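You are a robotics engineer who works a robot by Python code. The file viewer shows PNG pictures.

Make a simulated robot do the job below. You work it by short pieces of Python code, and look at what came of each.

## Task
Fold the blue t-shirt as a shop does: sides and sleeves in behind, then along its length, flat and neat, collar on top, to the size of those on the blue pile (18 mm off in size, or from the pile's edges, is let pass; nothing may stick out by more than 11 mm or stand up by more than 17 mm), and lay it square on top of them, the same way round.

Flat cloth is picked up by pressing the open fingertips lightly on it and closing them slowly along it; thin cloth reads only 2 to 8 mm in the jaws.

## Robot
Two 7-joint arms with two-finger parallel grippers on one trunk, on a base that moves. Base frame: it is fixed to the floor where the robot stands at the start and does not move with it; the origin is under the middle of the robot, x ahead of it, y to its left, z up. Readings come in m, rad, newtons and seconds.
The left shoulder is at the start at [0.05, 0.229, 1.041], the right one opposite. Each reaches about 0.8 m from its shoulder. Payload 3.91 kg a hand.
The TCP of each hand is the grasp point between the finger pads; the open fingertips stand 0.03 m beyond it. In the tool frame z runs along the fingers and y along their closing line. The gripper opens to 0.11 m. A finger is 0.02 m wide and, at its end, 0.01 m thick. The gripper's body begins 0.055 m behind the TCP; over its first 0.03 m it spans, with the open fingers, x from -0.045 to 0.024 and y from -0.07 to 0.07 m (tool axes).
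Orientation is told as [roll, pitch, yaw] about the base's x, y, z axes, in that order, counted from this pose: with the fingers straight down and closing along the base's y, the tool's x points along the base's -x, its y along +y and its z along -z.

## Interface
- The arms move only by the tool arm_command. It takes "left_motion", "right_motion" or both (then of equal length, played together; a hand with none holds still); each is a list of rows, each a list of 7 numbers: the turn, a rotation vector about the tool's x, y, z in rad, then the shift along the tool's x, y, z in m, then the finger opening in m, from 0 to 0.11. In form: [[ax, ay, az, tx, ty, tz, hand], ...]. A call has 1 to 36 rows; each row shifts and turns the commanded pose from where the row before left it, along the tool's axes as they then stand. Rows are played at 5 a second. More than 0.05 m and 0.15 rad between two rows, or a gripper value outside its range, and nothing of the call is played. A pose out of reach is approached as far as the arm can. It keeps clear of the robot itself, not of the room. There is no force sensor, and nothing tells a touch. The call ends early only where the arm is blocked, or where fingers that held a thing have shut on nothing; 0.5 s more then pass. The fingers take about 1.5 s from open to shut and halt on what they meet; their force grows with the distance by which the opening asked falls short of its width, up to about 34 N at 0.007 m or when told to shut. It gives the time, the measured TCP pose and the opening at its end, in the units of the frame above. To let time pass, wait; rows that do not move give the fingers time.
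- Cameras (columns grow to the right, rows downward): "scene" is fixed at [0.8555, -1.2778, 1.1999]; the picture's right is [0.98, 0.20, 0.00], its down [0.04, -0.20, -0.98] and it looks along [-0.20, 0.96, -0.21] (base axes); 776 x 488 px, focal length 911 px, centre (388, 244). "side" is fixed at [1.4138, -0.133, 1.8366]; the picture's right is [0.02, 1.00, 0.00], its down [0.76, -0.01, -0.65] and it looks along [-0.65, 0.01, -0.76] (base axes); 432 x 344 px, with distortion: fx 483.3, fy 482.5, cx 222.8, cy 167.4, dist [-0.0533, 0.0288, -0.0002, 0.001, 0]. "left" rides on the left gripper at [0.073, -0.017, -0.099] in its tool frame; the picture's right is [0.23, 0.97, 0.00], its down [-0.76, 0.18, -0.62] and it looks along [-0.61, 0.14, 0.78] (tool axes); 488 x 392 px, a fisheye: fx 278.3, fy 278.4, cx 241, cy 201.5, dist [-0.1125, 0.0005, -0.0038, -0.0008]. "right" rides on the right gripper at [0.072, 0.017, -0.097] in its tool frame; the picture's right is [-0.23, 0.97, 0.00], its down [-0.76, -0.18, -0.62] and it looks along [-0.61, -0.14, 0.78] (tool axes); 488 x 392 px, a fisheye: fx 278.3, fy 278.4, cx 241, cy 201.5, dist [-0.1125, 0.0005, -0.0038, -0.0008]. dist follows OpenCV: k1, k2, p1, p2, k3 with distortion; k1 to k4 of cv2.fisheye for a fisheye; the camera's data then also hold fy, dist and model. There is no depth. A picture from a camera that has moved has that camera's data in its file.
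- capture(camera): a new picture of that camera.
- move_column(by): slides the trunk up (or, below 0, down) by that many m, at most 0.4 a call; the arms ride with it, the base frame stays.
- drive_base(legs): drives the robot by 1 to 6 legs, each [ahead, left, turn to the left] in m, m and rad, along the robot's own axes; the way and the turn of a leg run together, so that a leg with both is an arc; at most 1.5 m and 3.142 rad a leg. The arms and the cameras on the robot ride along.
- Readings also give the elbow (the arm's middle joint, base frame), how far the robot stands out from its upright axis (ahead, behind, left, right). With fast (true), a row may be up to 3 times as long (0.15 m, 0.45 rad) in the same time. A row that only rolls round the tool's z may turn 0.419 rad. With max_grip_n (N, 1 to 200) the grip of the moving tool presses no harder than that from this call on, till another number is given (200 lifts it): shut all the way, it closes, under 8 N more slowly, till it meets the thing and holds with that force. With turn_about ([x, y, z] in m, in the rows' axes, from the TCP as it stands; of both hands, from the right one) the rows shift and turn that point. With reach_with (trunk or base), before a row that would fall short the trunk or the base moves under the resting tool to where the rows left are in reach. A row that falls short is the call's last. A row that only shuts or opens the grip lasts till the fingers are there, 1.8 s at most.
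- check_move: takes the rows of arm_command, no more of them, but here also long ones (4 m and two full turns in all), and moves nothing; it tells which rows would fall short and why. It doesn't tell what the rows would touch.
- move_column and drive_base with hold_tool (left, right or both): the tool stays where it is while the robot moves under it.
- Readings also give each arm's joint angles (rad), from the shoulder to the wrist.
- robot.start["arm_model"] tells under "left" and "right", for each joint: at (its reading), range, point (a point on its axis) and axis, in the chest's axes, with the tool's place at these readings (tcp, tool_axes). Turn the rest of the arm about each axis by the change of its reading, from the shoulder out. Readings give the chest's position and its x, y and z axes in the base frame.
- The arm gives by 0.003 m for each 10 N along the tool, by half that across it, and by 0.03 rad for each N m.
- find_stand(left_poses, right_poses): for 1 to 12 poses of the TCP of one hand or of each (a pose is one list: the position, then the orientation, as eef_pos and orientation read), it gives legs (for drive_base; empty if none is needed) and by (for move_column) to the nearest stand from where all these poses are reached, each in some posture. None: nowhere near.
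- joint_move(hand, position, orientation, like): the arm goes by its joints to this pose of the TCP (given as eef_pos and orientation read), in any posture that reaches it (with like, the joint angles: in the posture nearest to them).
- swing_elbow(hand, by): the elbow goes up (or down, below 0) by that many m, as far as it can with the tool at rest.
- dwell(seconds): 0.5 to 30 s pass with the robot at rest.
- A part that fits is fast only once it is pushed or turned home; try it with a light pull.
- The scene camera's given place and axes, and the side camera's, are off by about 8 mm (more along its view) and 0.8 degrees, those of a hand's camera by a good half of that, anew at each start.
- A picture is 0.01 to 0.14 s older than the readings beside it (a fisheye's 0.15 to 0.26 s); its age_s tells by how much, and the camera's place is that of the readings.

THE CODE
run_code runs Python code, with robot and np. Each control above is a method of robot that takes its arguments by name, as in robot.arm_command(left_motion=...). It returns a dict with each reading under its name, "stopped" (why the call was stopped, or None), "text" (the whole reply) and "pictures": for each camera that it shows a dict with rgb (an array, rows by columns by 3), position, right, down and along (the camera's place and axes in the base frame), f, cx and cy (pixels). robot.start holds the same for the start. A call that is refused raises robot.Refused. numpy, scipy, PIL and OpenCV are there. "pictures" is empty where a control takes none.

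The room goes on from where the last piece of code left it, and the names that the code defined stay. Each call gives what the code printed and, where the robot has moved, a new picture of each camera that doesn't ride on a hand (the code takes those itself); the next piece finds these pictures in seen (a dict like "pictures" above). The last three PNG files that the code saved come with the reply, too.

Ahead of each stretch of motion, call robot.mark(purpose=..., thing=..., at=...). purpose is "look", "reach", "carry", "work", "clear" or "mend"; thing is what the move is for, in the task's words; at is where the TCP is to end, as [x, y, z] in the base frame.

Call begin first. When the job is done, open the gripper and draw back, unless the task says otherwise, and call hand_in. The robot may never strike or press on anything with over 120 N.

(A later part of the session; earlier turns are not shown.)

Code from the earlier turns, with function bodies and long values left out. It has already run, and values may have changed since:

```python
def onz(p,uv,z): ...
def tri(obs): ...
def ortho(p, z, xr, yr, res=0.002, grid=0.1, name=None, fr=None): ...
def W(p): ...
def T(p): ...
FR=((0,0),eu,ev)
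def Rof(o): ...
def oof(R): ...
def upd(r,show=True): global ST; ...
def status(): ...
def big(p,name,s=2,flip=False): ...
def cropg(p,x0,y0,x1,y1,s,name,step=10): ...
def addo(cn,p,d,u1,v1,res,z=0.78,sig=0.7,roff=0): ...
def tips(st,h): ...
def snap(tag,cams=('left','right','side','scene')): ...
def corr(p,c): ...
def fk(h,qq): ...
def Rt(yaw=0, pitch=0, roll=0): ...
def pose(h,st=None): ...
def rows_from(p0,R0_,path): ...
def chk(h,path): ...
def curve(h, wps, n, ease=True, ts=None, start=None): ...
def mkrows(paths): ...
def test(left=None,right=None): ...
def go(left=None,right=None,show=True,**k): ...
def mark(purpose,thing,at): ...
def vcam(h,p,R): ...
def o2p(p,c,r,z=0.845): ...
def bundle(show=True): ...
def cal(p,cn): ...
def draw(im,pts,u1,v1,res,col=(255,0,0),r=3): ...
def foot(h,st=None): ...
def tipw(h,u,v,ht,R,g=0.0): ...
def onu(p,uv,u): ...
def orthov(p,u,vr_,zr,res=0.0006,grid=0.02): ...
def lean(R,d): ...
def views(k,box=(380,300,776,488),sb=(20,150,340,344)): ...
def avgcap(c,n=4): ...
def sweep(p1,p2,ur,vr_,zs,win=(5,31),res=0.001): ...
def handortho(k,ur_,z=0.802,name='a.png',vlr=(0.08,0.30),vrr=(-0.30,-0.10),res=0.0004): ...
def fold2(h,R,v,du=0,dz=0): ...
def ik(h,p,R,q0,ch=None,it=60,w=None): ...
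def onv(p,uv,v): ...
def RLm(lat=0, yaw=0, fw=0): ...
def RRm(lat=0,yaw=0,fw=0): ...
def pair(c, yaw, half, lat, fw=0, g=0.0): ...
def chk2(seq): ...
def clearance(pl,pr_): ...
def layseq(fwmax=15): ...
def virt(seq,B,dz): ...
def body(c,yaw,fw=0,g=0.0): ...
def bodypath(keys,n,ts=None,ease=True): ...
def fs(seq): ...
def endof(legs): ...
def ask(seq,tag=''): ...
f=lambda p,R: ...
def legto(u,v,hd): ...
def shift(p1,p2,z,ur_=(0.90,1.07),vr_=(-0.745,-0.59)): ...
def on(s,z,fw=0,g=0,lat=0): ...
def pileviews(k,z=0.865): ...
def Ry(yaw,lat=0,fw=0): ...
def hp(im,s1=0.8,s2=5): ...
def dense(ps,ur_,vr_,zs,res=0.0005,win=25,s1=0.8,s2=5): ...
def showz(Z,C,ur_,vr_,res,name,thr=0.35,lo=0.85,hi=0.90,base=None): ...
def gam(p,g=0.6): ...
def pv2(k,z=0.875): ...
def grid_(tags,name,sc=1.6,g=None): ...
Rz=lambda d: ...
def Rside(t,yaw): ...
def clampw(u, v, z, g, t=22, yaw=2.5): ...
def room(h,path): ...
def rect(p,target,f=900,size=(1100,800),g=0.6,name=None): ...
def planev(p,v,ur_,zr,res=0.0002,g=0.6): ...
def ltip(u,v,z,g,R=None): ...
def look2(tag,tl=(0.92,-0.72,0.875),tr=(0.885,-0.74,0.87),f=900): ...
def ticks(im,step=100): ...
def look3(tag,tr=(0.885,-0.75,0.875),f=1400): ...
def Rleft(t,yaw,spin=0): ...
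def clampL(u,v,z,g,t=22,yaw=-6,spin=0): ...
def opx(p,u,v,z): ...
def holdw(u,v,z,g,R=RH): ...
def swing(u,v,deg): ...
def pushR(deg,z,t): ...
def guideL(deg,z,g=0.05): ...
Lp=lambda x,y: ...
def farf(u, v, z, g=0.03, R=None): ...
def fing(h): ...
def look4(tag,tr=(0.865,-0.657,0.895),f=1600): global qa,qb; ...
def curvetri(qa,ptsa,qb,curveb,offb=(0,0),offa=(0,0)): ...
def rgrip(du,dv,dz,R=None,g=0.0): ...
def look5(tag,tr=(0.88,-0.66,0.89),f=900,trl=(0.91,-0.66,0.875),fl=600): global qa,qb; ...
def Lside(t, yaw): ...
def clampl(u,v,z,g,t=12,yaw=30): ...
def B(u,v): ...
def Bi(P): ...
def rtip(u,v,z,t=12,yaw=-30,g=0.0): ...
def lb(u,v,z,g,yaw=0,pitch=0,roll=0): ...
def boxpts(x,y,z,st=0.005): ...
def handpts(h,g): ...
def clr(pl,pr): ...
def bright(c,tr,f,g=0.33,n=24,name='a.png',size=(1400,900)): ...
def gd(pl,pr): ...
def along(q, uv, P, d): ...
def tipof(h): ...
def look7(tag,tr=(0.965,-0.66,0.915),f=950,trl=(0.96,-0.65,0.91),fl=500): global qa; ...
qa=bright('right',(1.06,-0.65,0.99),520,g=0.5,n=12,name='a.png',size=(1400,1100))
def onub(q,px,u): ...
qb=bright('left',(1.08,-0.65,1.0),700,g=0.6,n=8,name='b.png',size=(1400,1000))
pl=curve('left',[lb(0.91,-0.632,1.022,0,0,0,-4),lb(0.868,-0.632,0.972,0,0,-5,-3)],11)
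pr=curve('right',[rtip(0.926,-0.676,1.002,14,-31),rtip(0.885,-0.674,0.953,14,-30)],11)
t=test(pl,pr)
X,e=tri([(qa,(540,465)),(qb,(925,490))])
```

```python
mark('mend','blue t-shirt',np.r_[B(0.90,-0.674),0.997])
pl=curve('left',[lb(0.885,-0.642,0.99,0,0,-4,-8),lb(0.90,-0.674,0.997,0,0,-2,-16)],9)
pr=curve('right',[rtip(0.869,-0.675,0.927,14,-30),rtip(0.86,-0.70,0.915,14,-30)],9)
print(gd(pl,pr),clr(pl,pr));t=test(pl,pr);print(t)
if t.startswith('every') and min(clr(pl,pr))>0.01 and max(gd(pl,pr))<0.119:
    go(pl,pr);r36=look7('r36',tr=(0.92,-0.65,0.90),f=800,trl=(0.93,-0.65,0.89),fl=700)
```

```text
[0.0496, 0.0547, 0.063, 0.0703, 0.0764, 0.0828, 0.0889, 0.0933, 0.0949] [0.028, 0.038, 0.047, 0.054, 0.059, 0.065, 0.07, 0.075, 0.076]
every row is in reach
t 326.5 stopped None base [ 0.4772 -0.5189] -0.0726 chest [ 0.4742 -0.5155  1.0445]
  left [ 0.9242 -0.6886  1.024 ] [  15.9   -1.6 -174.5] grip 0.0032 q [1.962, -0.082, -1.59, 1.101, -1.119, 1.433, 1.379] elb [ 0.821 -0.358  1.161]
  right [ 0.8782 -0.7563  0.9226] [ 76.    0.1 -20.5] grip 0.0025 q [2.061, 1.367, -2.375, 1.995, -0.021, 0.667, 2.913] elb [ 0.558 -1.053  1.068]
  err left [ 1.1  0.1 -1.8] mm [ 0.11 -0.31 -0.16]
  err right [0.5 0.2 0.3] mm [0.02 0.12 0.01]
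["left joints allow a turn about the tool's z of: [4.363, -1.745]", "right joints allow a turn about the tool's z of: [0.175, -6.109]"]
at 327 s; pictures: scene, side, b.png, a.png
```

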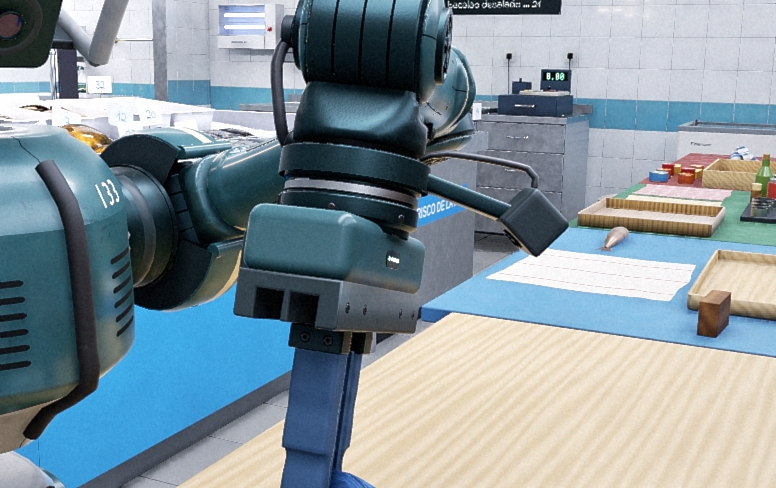

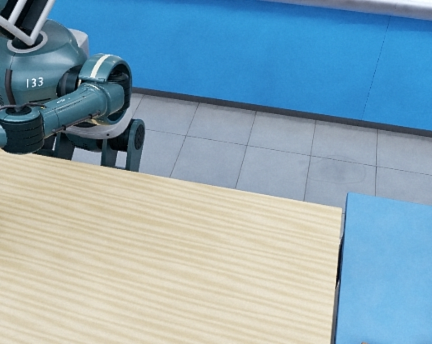

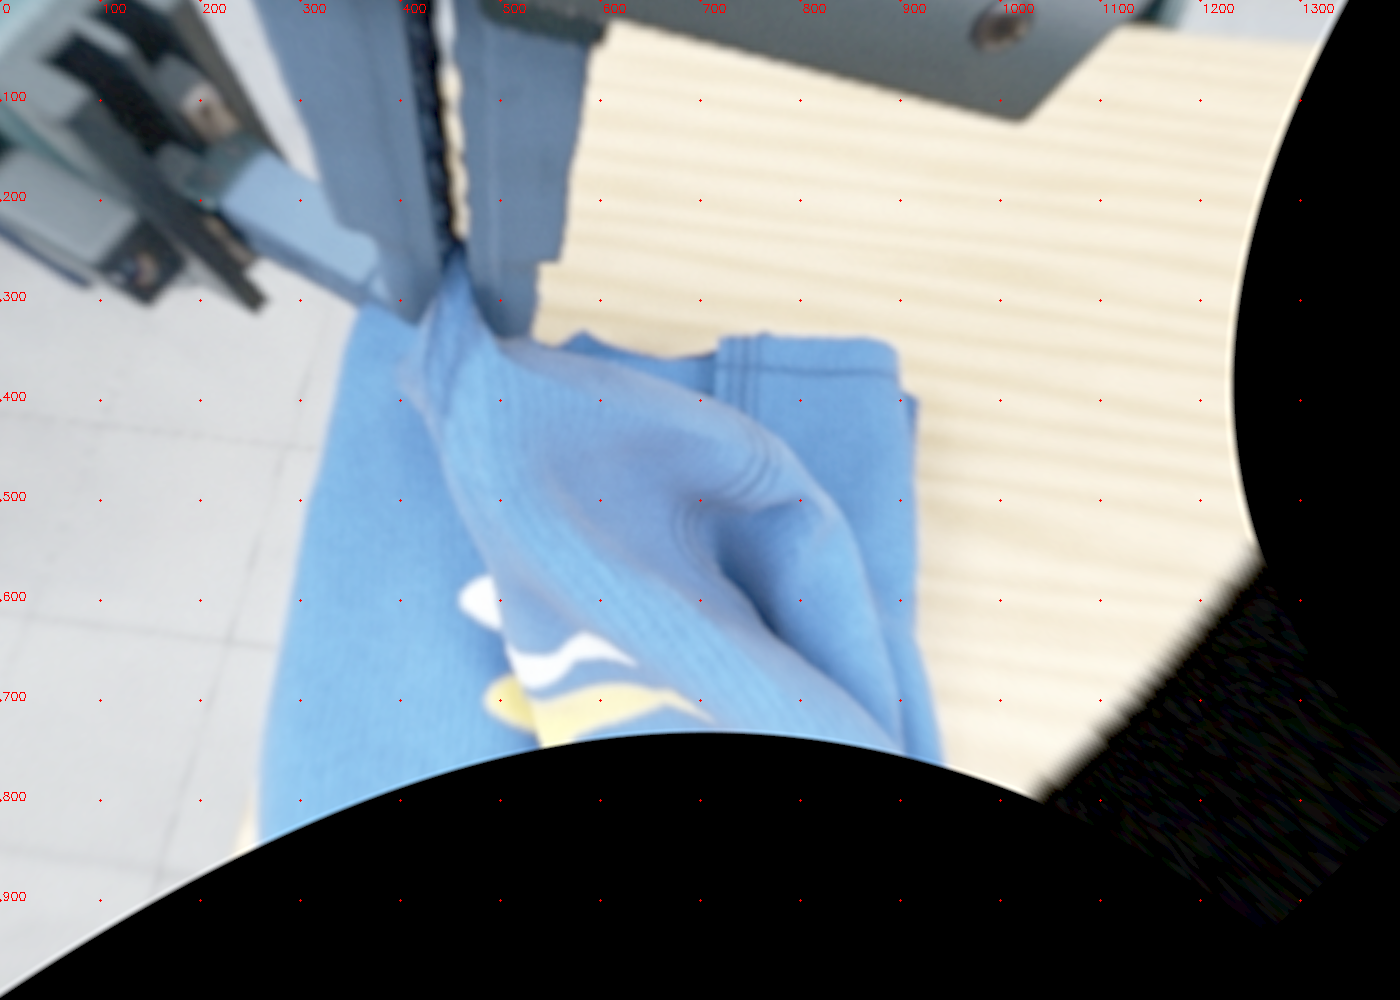

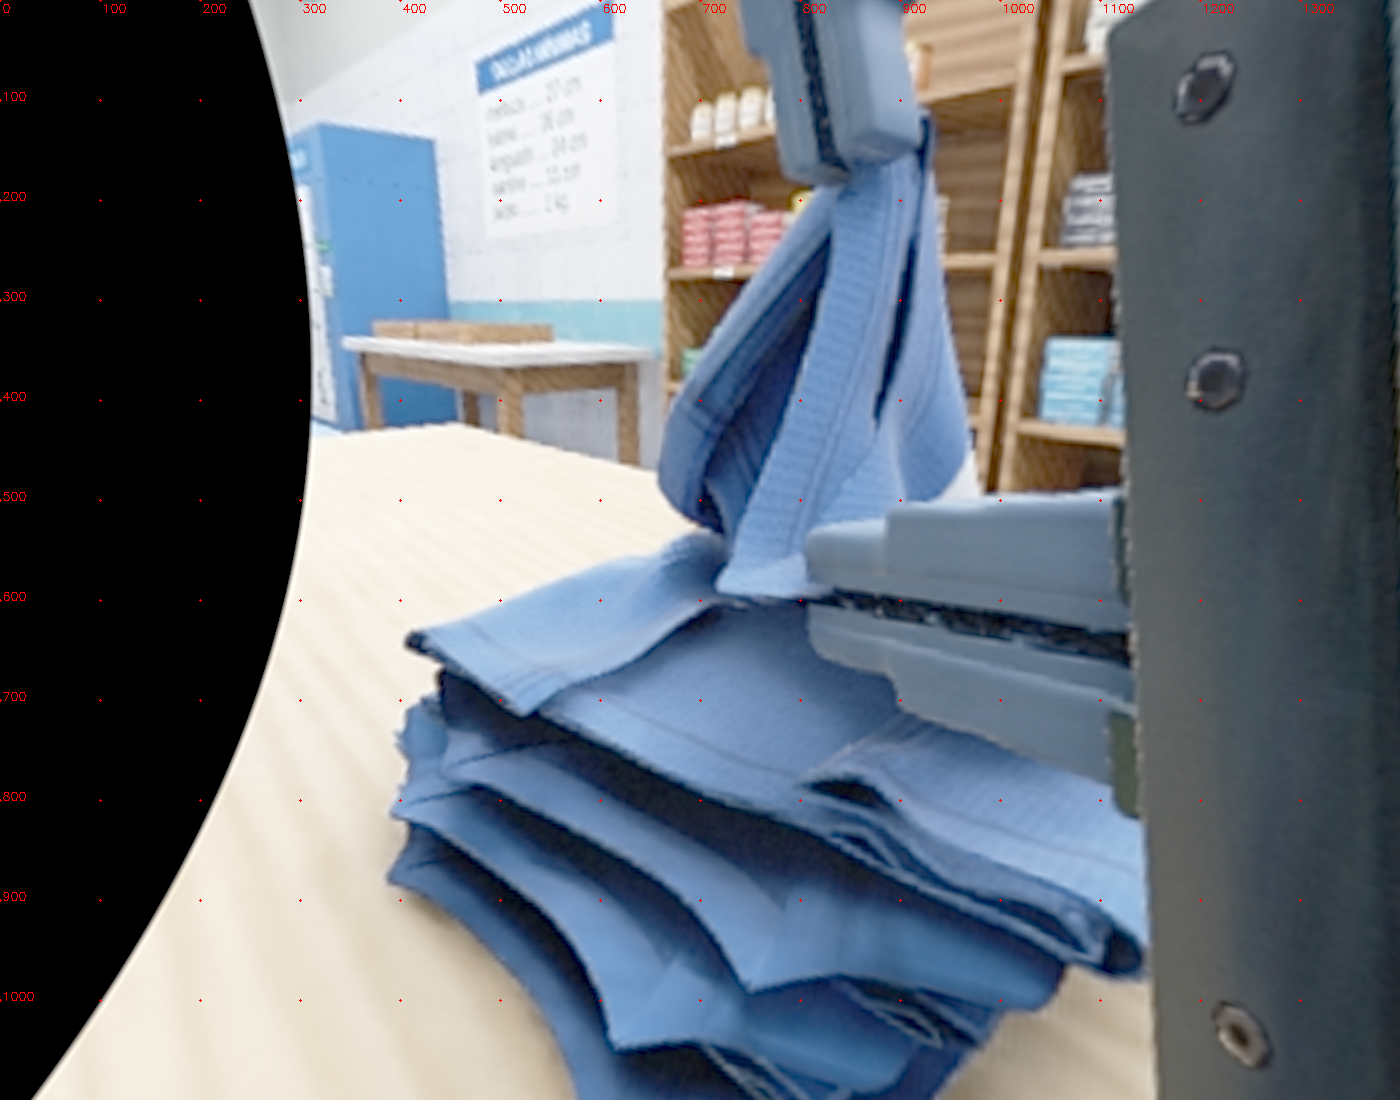

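```python
X,e=tri([(qa,(680,405)),(qb,(770,445))]);print('LS',Bi(T(X)),e)
X,e=tri([(qa,(658,470)),(qb,(845,520))]);print('LS2',Bi(T(X)),e)
for nm,px,zs in (('r1',(350,330),(0.885,0.90)),('r2',(305,520),(0.88,0.89)),('r3',(275,680),(0.88,0.89)),('r4',(258,800),(0.88,0.89)),('sk',(895,690),(0.875,0.89)),('hl',(915,630),(0.865,0.87)),('hl2',(940,750),(0.865,0.87))):
    print(nm,[Bi(T(onz(qb,px,z))) for z in zs])
```

```text
LS [ 0.915  -0.6107  0.9402] [array([-1.1, -0.3]), array([-0.9,  0.9])]
LS2 [ 0.9301 -0.5875  0.915 ] [array([-1.2, -0.4]), array([-1.1,  1. ])]
r1 [array([ 0.8429, -0.7528,  0.885 ]), array([ 0.8518, -0.7448,  0.9   ])]
r2 [array([ 0.9124, -0.7644,  0.88  ]), array([ 0.9152, -0.7587,  0.89  ])]
r3 [array([ 0.9655, -0.7684,  0.88  ]), array([ 0.966 , -0.7626,  0.89  ])]
r4 [array([ 1.0013, -0.7695,  0.88  ]), array([ 1.0003, -0.7636,  0.89  ])]
sk [array([ 0.9782, -0.5678,  0.875 ]), array([ 0.9782, -0.5718,  0.89  ])]
hl [array([ 0.9584, -0.5556,  0.865 ]), array([ 0.9588, -0.5571,  0.87  ])]
hl2 [array([ 0.9982, -0.5525,  0.865 ]), array([ 0.9978, -0.5541,  0.87  ])]
at 327 s; pictures: none, as the robot has not moved
```

```python
mark('mend','blue t-shirt',np.r_[B(0.846,-0.575),0.915])
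pl=curve('left',[lb(0.872,-0.668,0.948,0,0,-4,-12),lb(0.856,-0.635,0.925,0,0,-5,-2),lb(0.846,-0.575,0.915,0,0,-6,10)],13)
pr=curve('right',[rtip(0.857,-0.704,0.910,14,-30),rtip(0.855,-0.70,0.908,14,-30),rtip(0.853,-0.682,0.908,14,-30)],13,ts=[0,0.38,0.64,1])
print(gd(pl,pr),clr(pl,pr));t=test(pl,pr);print(t)
if t.startswith('every') and min(clr(pl,pr))>0.01 and max(gd(pl,pr))<0.119:
    go(pl,pr);r37=look7('r37',tr=(0.90,-0.64,0.89),f=800,trl=(0.91,-0.64,0.88),fl=600)
```

```text
[0.089, 0.0776, 0.0648, 0.0557, 0.0517, 0.0542, 0.061, 0.069, 0.0776, 0.0868, 0.0965, 0.1039, 0.1075] [0.071, 0.062, 0.05, 0.04, 0.035, 0.036, 0.043, 0.05, 0.055, 0.061, 0.065, 0.064, 0.063]
every row is in reach
t 329.6 stopped None base [ 0.4772 -0.5189] -0.0726 chest [ 0.4741 -0.5154  1.0428]
  left [ 0.8578 -0.6128  0.9436] [ -10.2   -5.5 -172.9] grip 0.0032 q [1.948, -0.056, -1.745, 1.375, -1.066, 1.642, 1.566] elb [ 0.825 -0.35   1.153]
  right [ 0.8682 -0.7396  0.9156] [ 76.    0.1 -20.5] grip 0.0025 q [1.984, 1.377, -2.311, 2.058, -0.044, 0.6, 2.915] elb [ 0.557 -1.054  1.06 ]
  err left [ 0.7  0.3 -0.8] mm [ 0.19 -0.39 -0.17]
  err right [0.4 0.3 0.3] mm [0.02 0.12 0.01]
["left joints allow a turn about the tool's z of: [4.538, -1.92]", "right joints allow a turn about the tool's z of: [0.175, -6.109]"]
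at 330 s; pictures: scene, side, b.png, a.png
```

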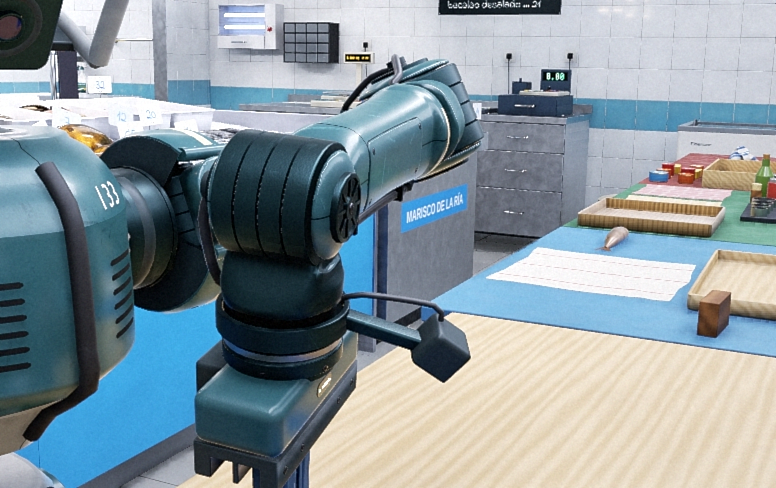

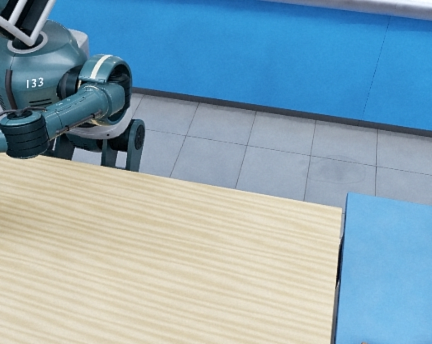

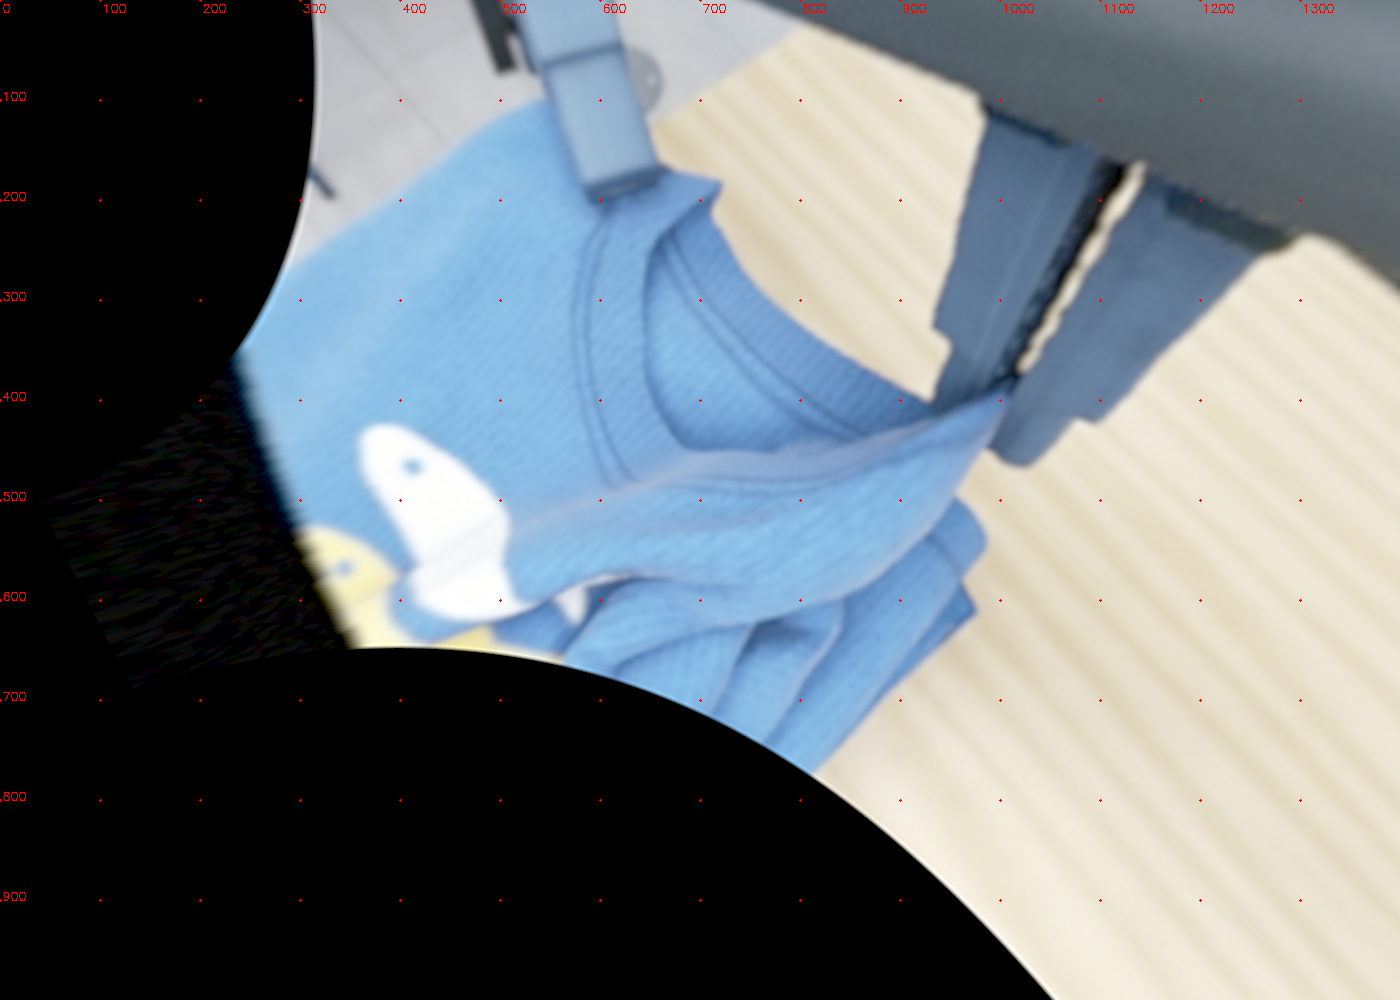

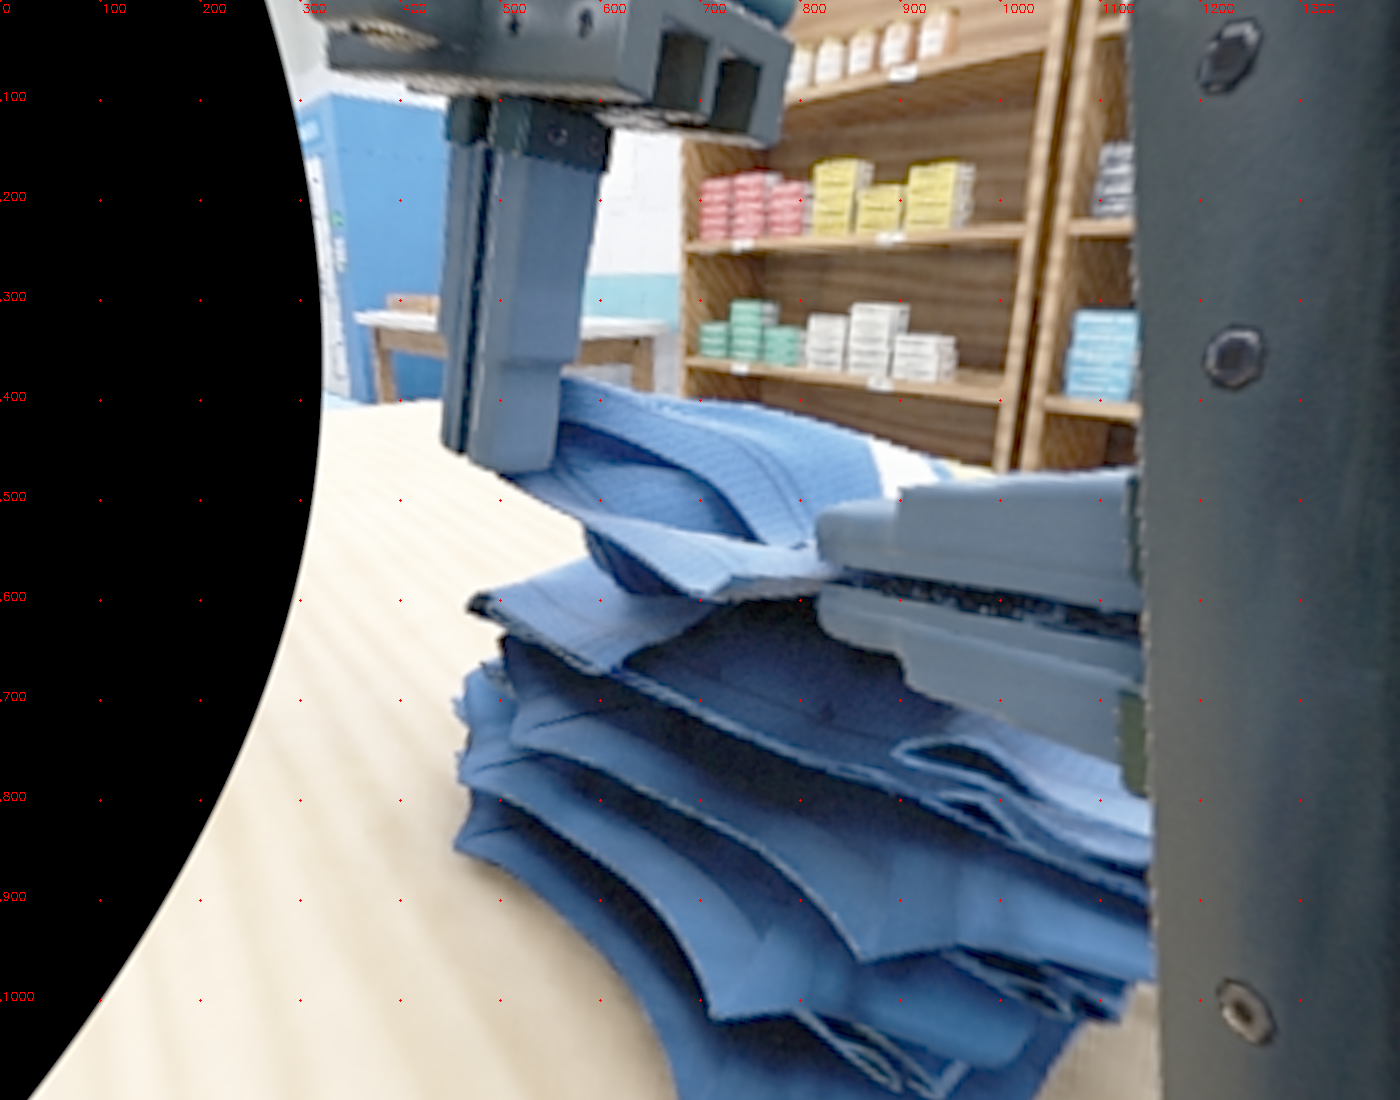

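```python
mark('mend','blue t-shirt',np.r_[B(0.826,-0.578),0.936])
pl=curve('left',[lb(0.826,-0.578,0.936,0,0,10,6)],6)
pr=curve('right',[rtip(0.849,-0.686,0.915,14,-30)],6)
print(gd(pl,pr),clr(pl,pr));t=test(pl,pr);print(t)
if t.startswith('every') and min(clr(pl,pr))>0.01 and max(gd(pl,pr))<0.119:
    go(pl,pr);r38=look7('r38',tr=(0.90,-0.64,0.89),f=800,trl=(0.93,-0.64,0.88),fl=560)
```

```text
[0.1078, 0.1086, 0.1094, 0.1105, 0.1117, 0.1124] [0.065, 0.069, 0.071, 0.072, 0.074, 0.075]
every row is in reach
t 331.3 stopped None base [ 0.4772 -0.5189] -0.0726 chest [ 0.4741 -0.5154  1.0428]
  left [ 0.83   -0.6183  0.964 ] [  -6.2   10.4 -174.9] grip 0.0032 q [2.098, -0.045, -1.726, 1.628, -1.204, 1.525, 1.775] elb [ 0.807 -0.345  1.196]
  right [ 0.8647 -0.7439  0.9223] [ 76.    0.1 -20.5] grip 0.0025 q [2.018, 1.405, -2.316, 2.068, -0.084, 0.618, 2.965] elb [ 0.549 -1.054  1.059]
  err left [ 0.6 -0.1 -1.4] mm [ 0.13 -0.42 -0.04]
  err right [0.2 0.6 0. ] mm [0.02 0.12 0.01]
["left joints allow a turn about the tool's z of: [4.712, -1.571]", "right joints allow a turn about the tool's z of: [0.0, -6.109]"]
at 331 s; pictures: scene, side, b.png, a.png
```

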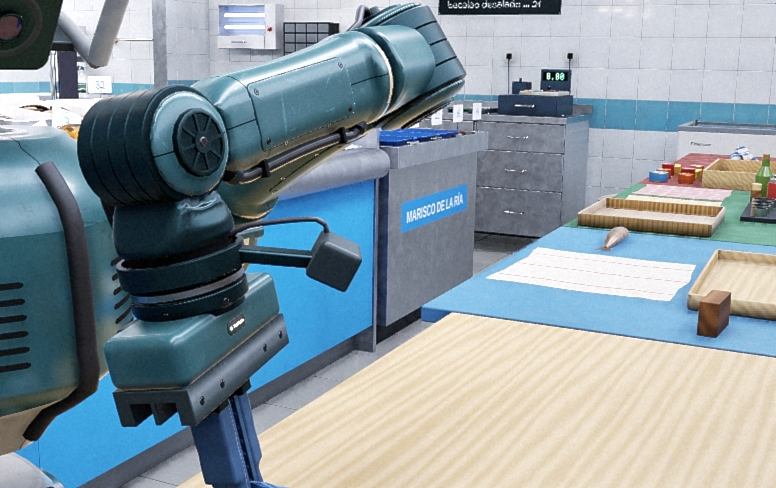

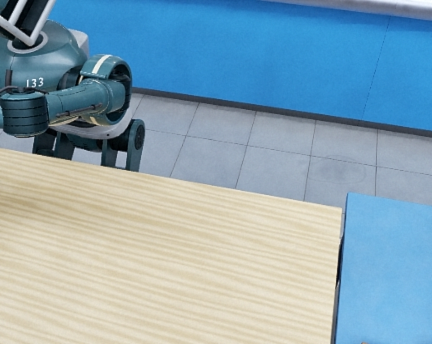

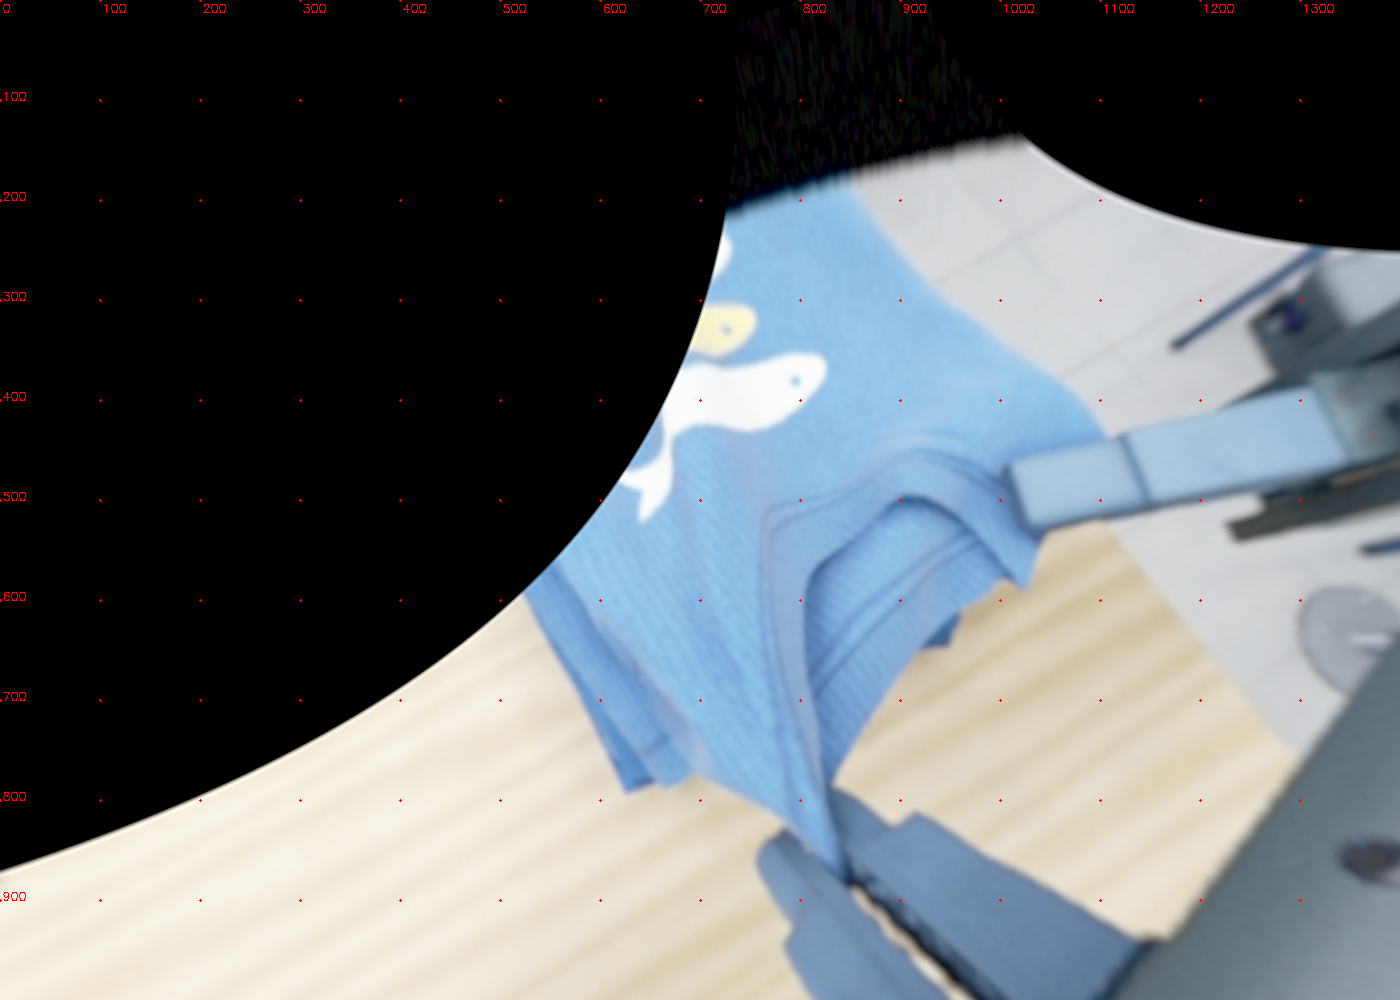

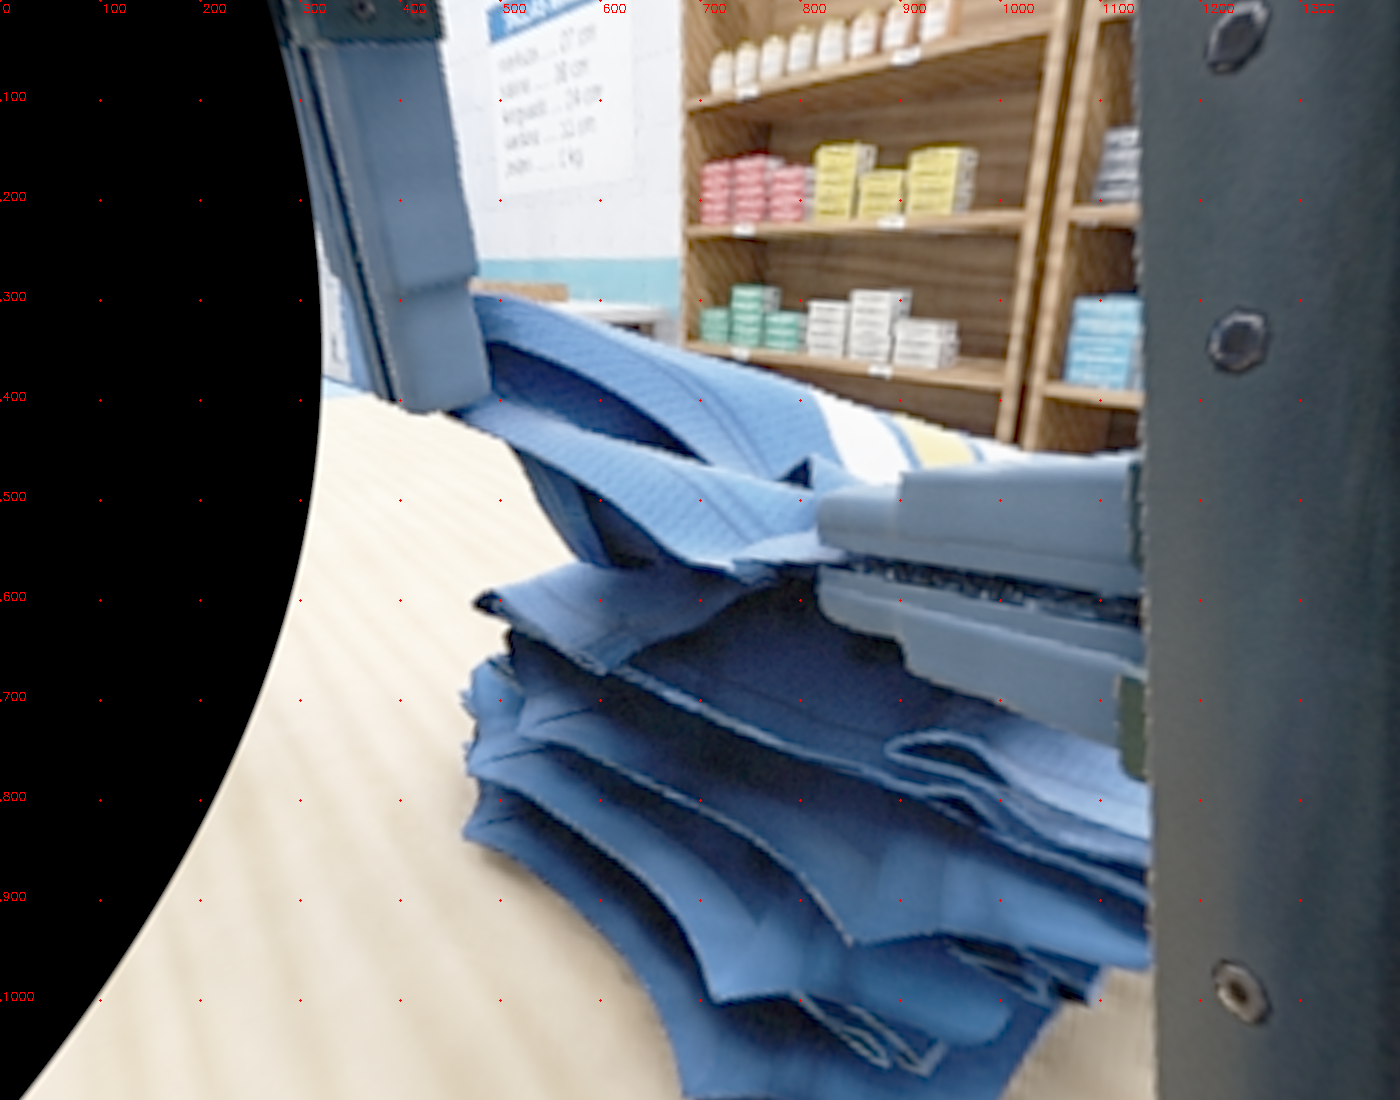

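```python
print(FR)
o=W(np.r_[B(0,0),0]);ex=W(np.r_[B(1,0),0])-o;ey=W(np.r_[B(0,1),0])-o
FRB=(o[:2],ex[:2],ey[:2])
def orthoB(p,cam,z,name='b.png',ur=(0.78,1.12),vr=(-0.82,-0.48),res=0.0003,g=0.6):
    c=cal(p,cam);c=dict(c);c['rgb']=(255*(np.clip(c['rgb'].astype(np.float32),0,255)/255.)**g).astype(np.uint8)
    return ortho(c,z,ur,vr,res=res,grid=0.02,name=name,fr=FRB)
_=orthoB(r38['left'],'left',0.885)
print(Bi(T(qb['position'])))
```

```text
((0, 0), array([ 0.971961  , -0.23514211,  0.        ]), array([0.23514211, 0.971961  , 0.        ]))
[ 0.8727 -0.5826  1.0742]
at 331 s; pictures: b.png
```

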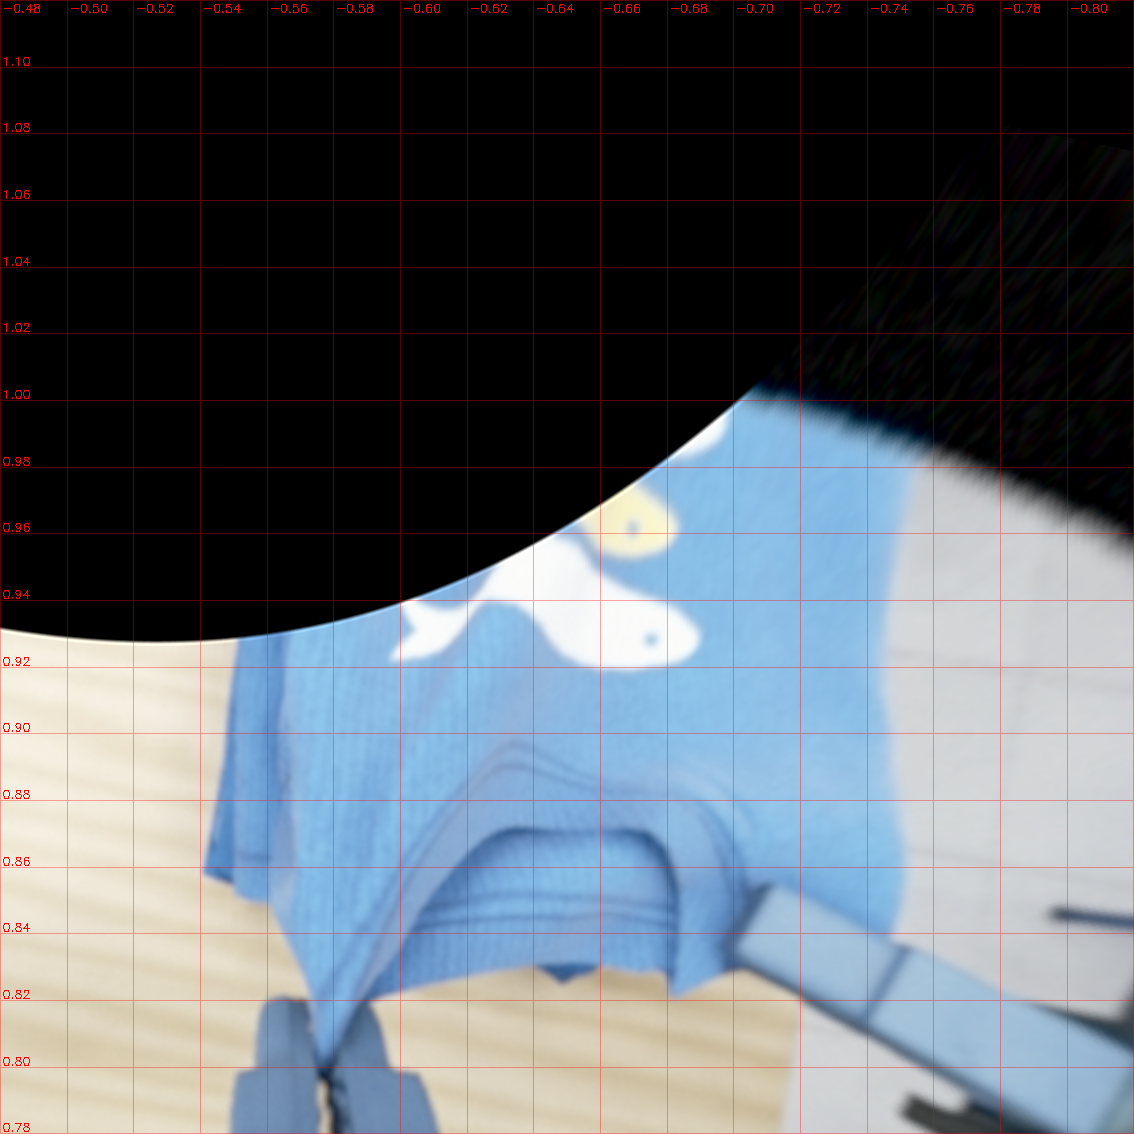

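```python
mark('mend','blue t-shirt',np.r_[B(0.826,-0.587),0.875])
pl=curve('left',[lb(0.821,-0.581,0.905,0,0,6,6),lb(0.825,-0.587,0.875,0,0,0,3)],8)
pr=curve('right',[rtip(0.844,-0.695,0.898,14,-30),rtip(0.843,-0.703,0.886,14,-30)],8)
print(gd(pl,pr),clr(pl,pr));t=test(pl,pr);print(t)
if t.startswith('every') and min(clr(pl,pr))>0.01 and max(gd(pl,pr))<0.1195:
    go(pl,pr);r39=look7('r39',tr=(0.90,-0.64,0.88),f=800,trl=(0.90,-0.64,0.88),fl=500)
```

```text
[0.1124, 0.1127, 0.1135, 0.1146, 0.1155, 0.1165, 0.1174, 0.1179] [0.075, 0.075, 0.073, 0.07, 0.068, 0.067, 0.067, 0.068]
every row is in reach
t 333.2 stopped None base [ 0.4772 -0.5189] -0.0726 chest [ 0.4741 -0.5155  1.041 ]
  left [ 0.8359 -0.6249  0.9034] [  -3.3    0.3 -173.7] grip 0.0032 q [1.932, -0.024, -1.773, 1.585, -1.203, 1.424, 1.719] elb [ 0.829 -0.34   1.147]
  right [ 0.8609 -0.7624  0.8936] [ 76.    0.1 -20.5] grip 0.0025 q [1.873, 1.433, -2.246, 2.016, -0.077, 0.674, 2.878] elb [ 0.542 -1.056  1.046]
  err left [ 1.   0.3 -1.6] mm [ 0.35 -0.25  0.09]
  err right [-0.5 -0.1  0.3] mm [0.02 0.12 0.01]
["left joints allow a turn about the tool's z of: [4.712, -1.745]", "right joints allow a turn about the tool's z of: [0.175, -5.934]"]
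at 334 s; pictures: scene, side, b.png, a.png
```

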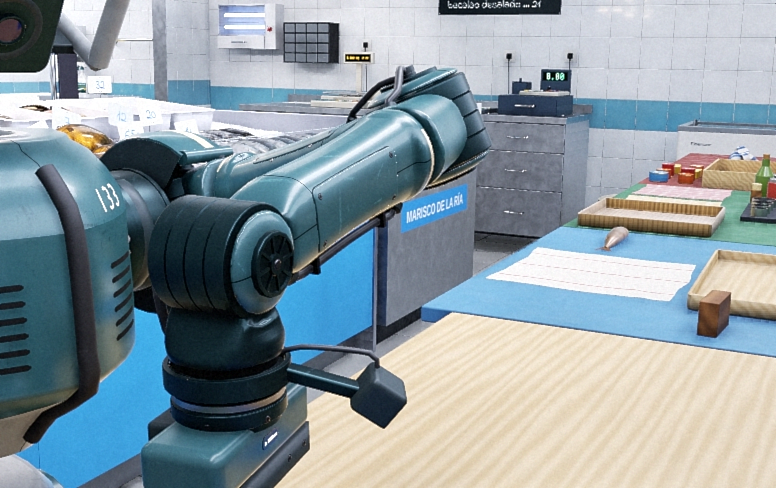

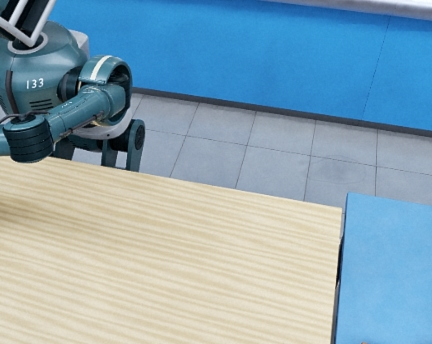

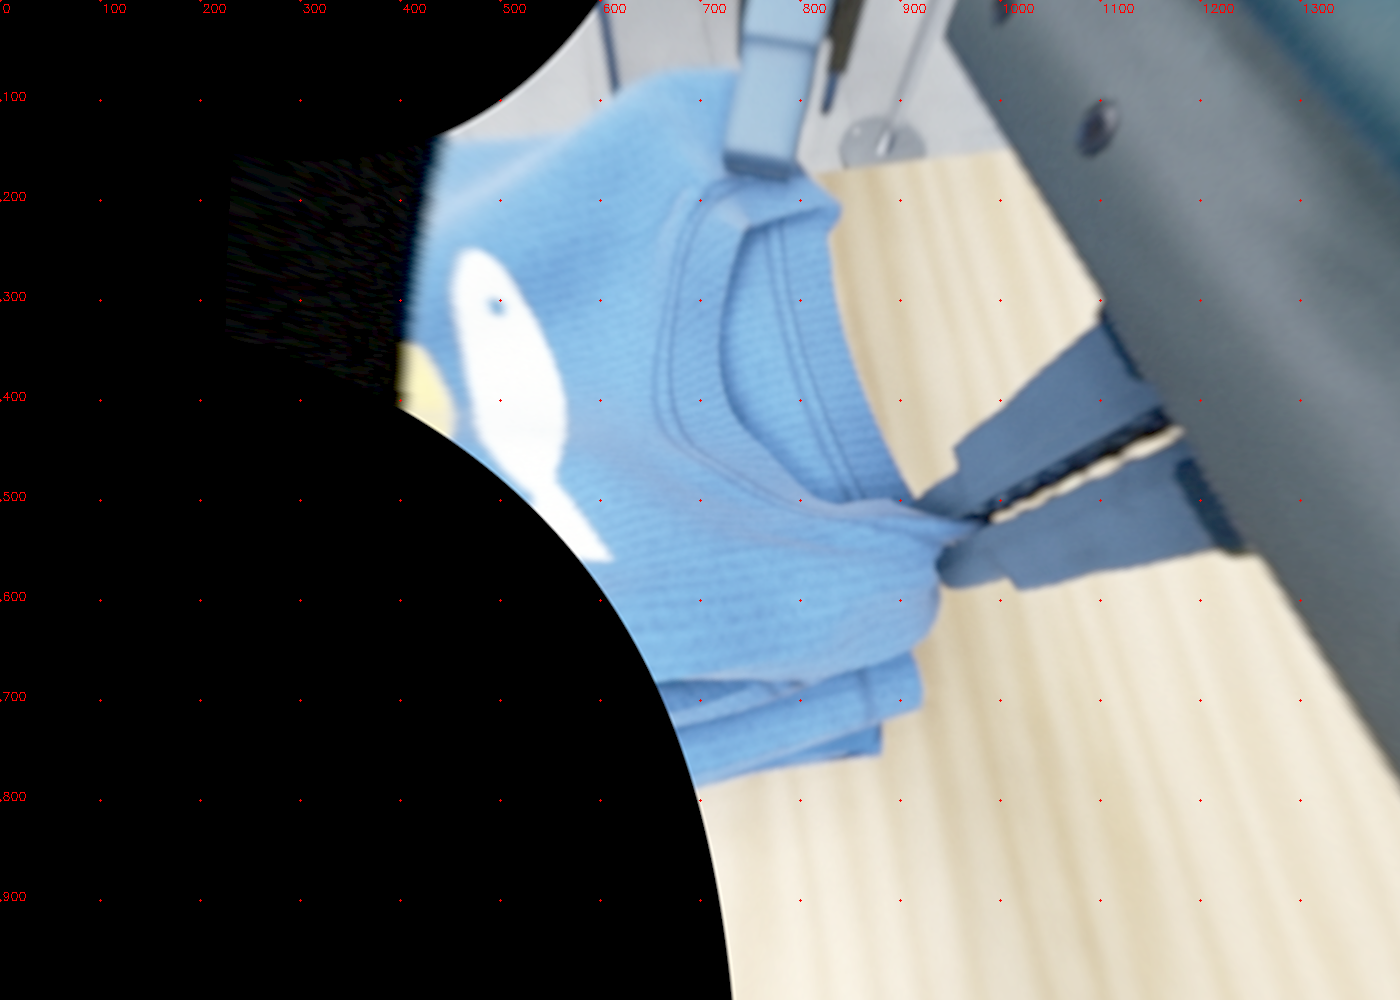

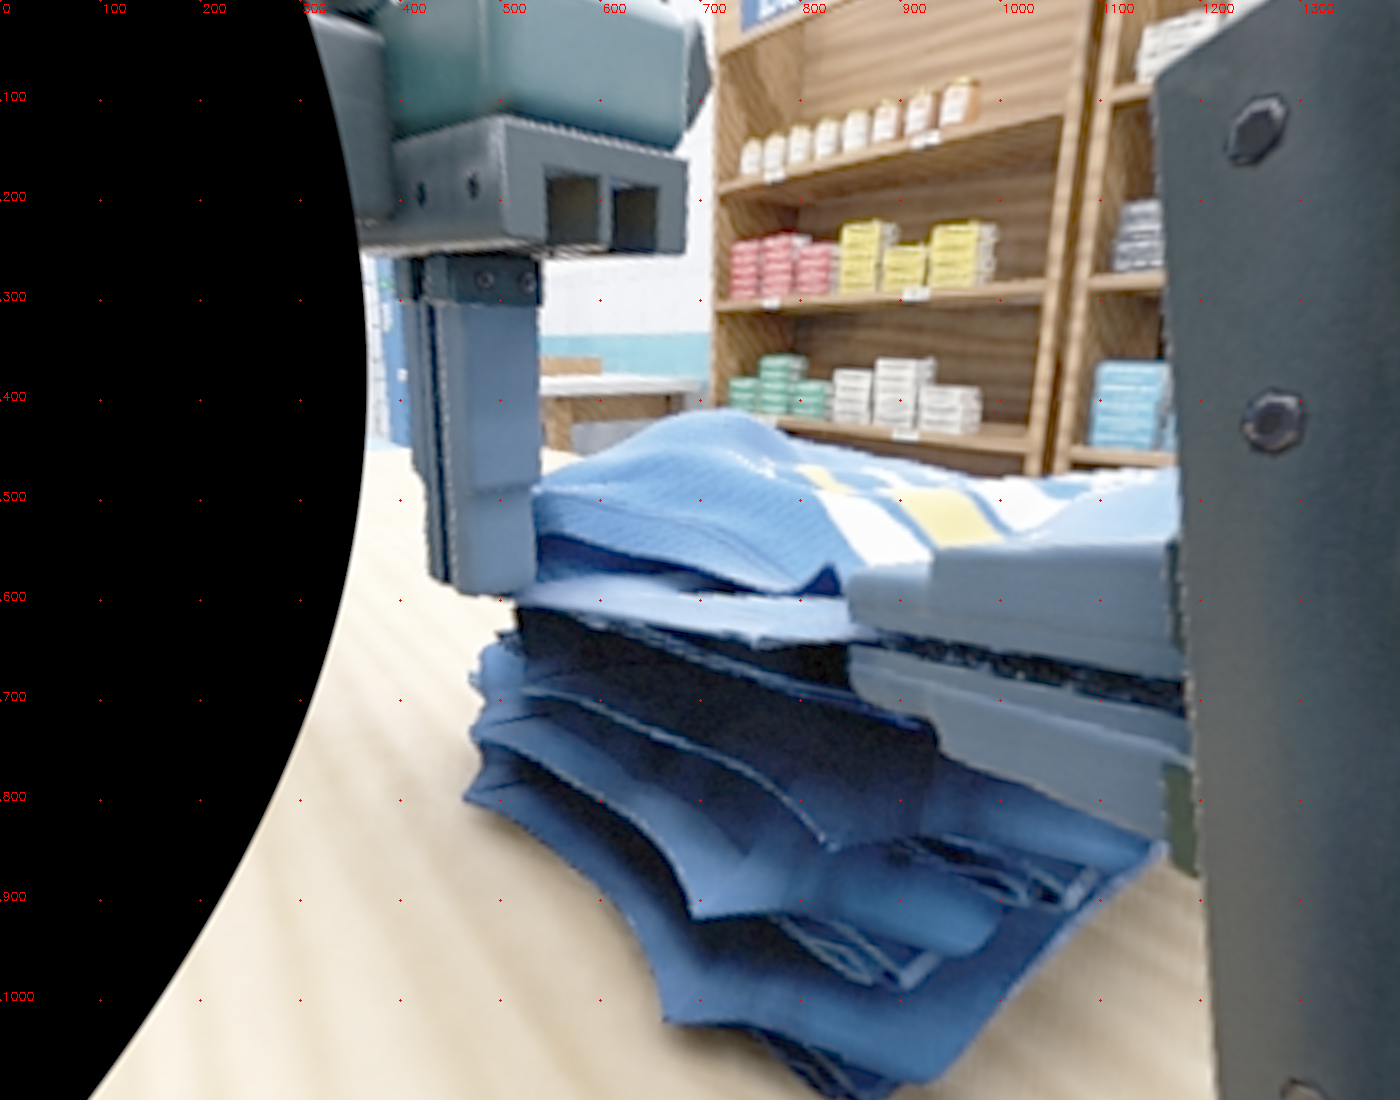

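```python
print(Bi(T(qa['position'])))
for nm,px in (('hump',(720,411)),('h2',(800,438)),('h3',(900,458)),('h4',(1000,477)),('h5',(1150,470))):
    print(nm,[onub(qa,px,u) for u in (0.90,0.94,0.98,1.04)])
_=orthoB(r39['left'],'left',0.88)
qa=bright('right',(0.95,-0.63,0.89),1500,g=0.6,n=12,name='a.png',size=(1400,700))
```

```text
[ 0.7122 -0.7718  0.94  ]
hump [array([ 0.9   , -0.6102,  0.9207]), array([ 0.94  , -0.5758,  0.9166]), array([ 0.98  , -0.5414,  0.9125]), array([ 1.04  , -0.4897,  0.9064])]
h2 [array([ 0.9   , -0.6402,  0.9147]), array([ 0.94  , -0.6121,  0.9094]), array([ 0.98  , -0.5841,  0.904 ]), array([ 1.04  , -0.5421,  0.8959])]
h3 [array([ 0.9   , -0.6717,  0.9119]), array([ 0.94  , -0.6504,  0.9059]), array([ 0.98  , -0.629 ,  0.8999]), array([ 1.04  , -0.597 ,  0.8909])]
h4 [array([ 0.9   , -0.6982,  0.9098]), array([ 0.94  , -0.6825,  0.9034]), array([ 0.98  , -0.6668,  0.897 ]), array([ 1.04  , -0.6433,  0.8873])]
h5 [array([ 0.9   , -0.7298,  0.9147]), array([ 0.94  , -0.7208,  0.9093]), array([ 0.98  , -0.7119,  0.9039]), array([ 1.04  , -0.6984,  0.8958])]
at 334 s; pictures: b.png, a.png
```

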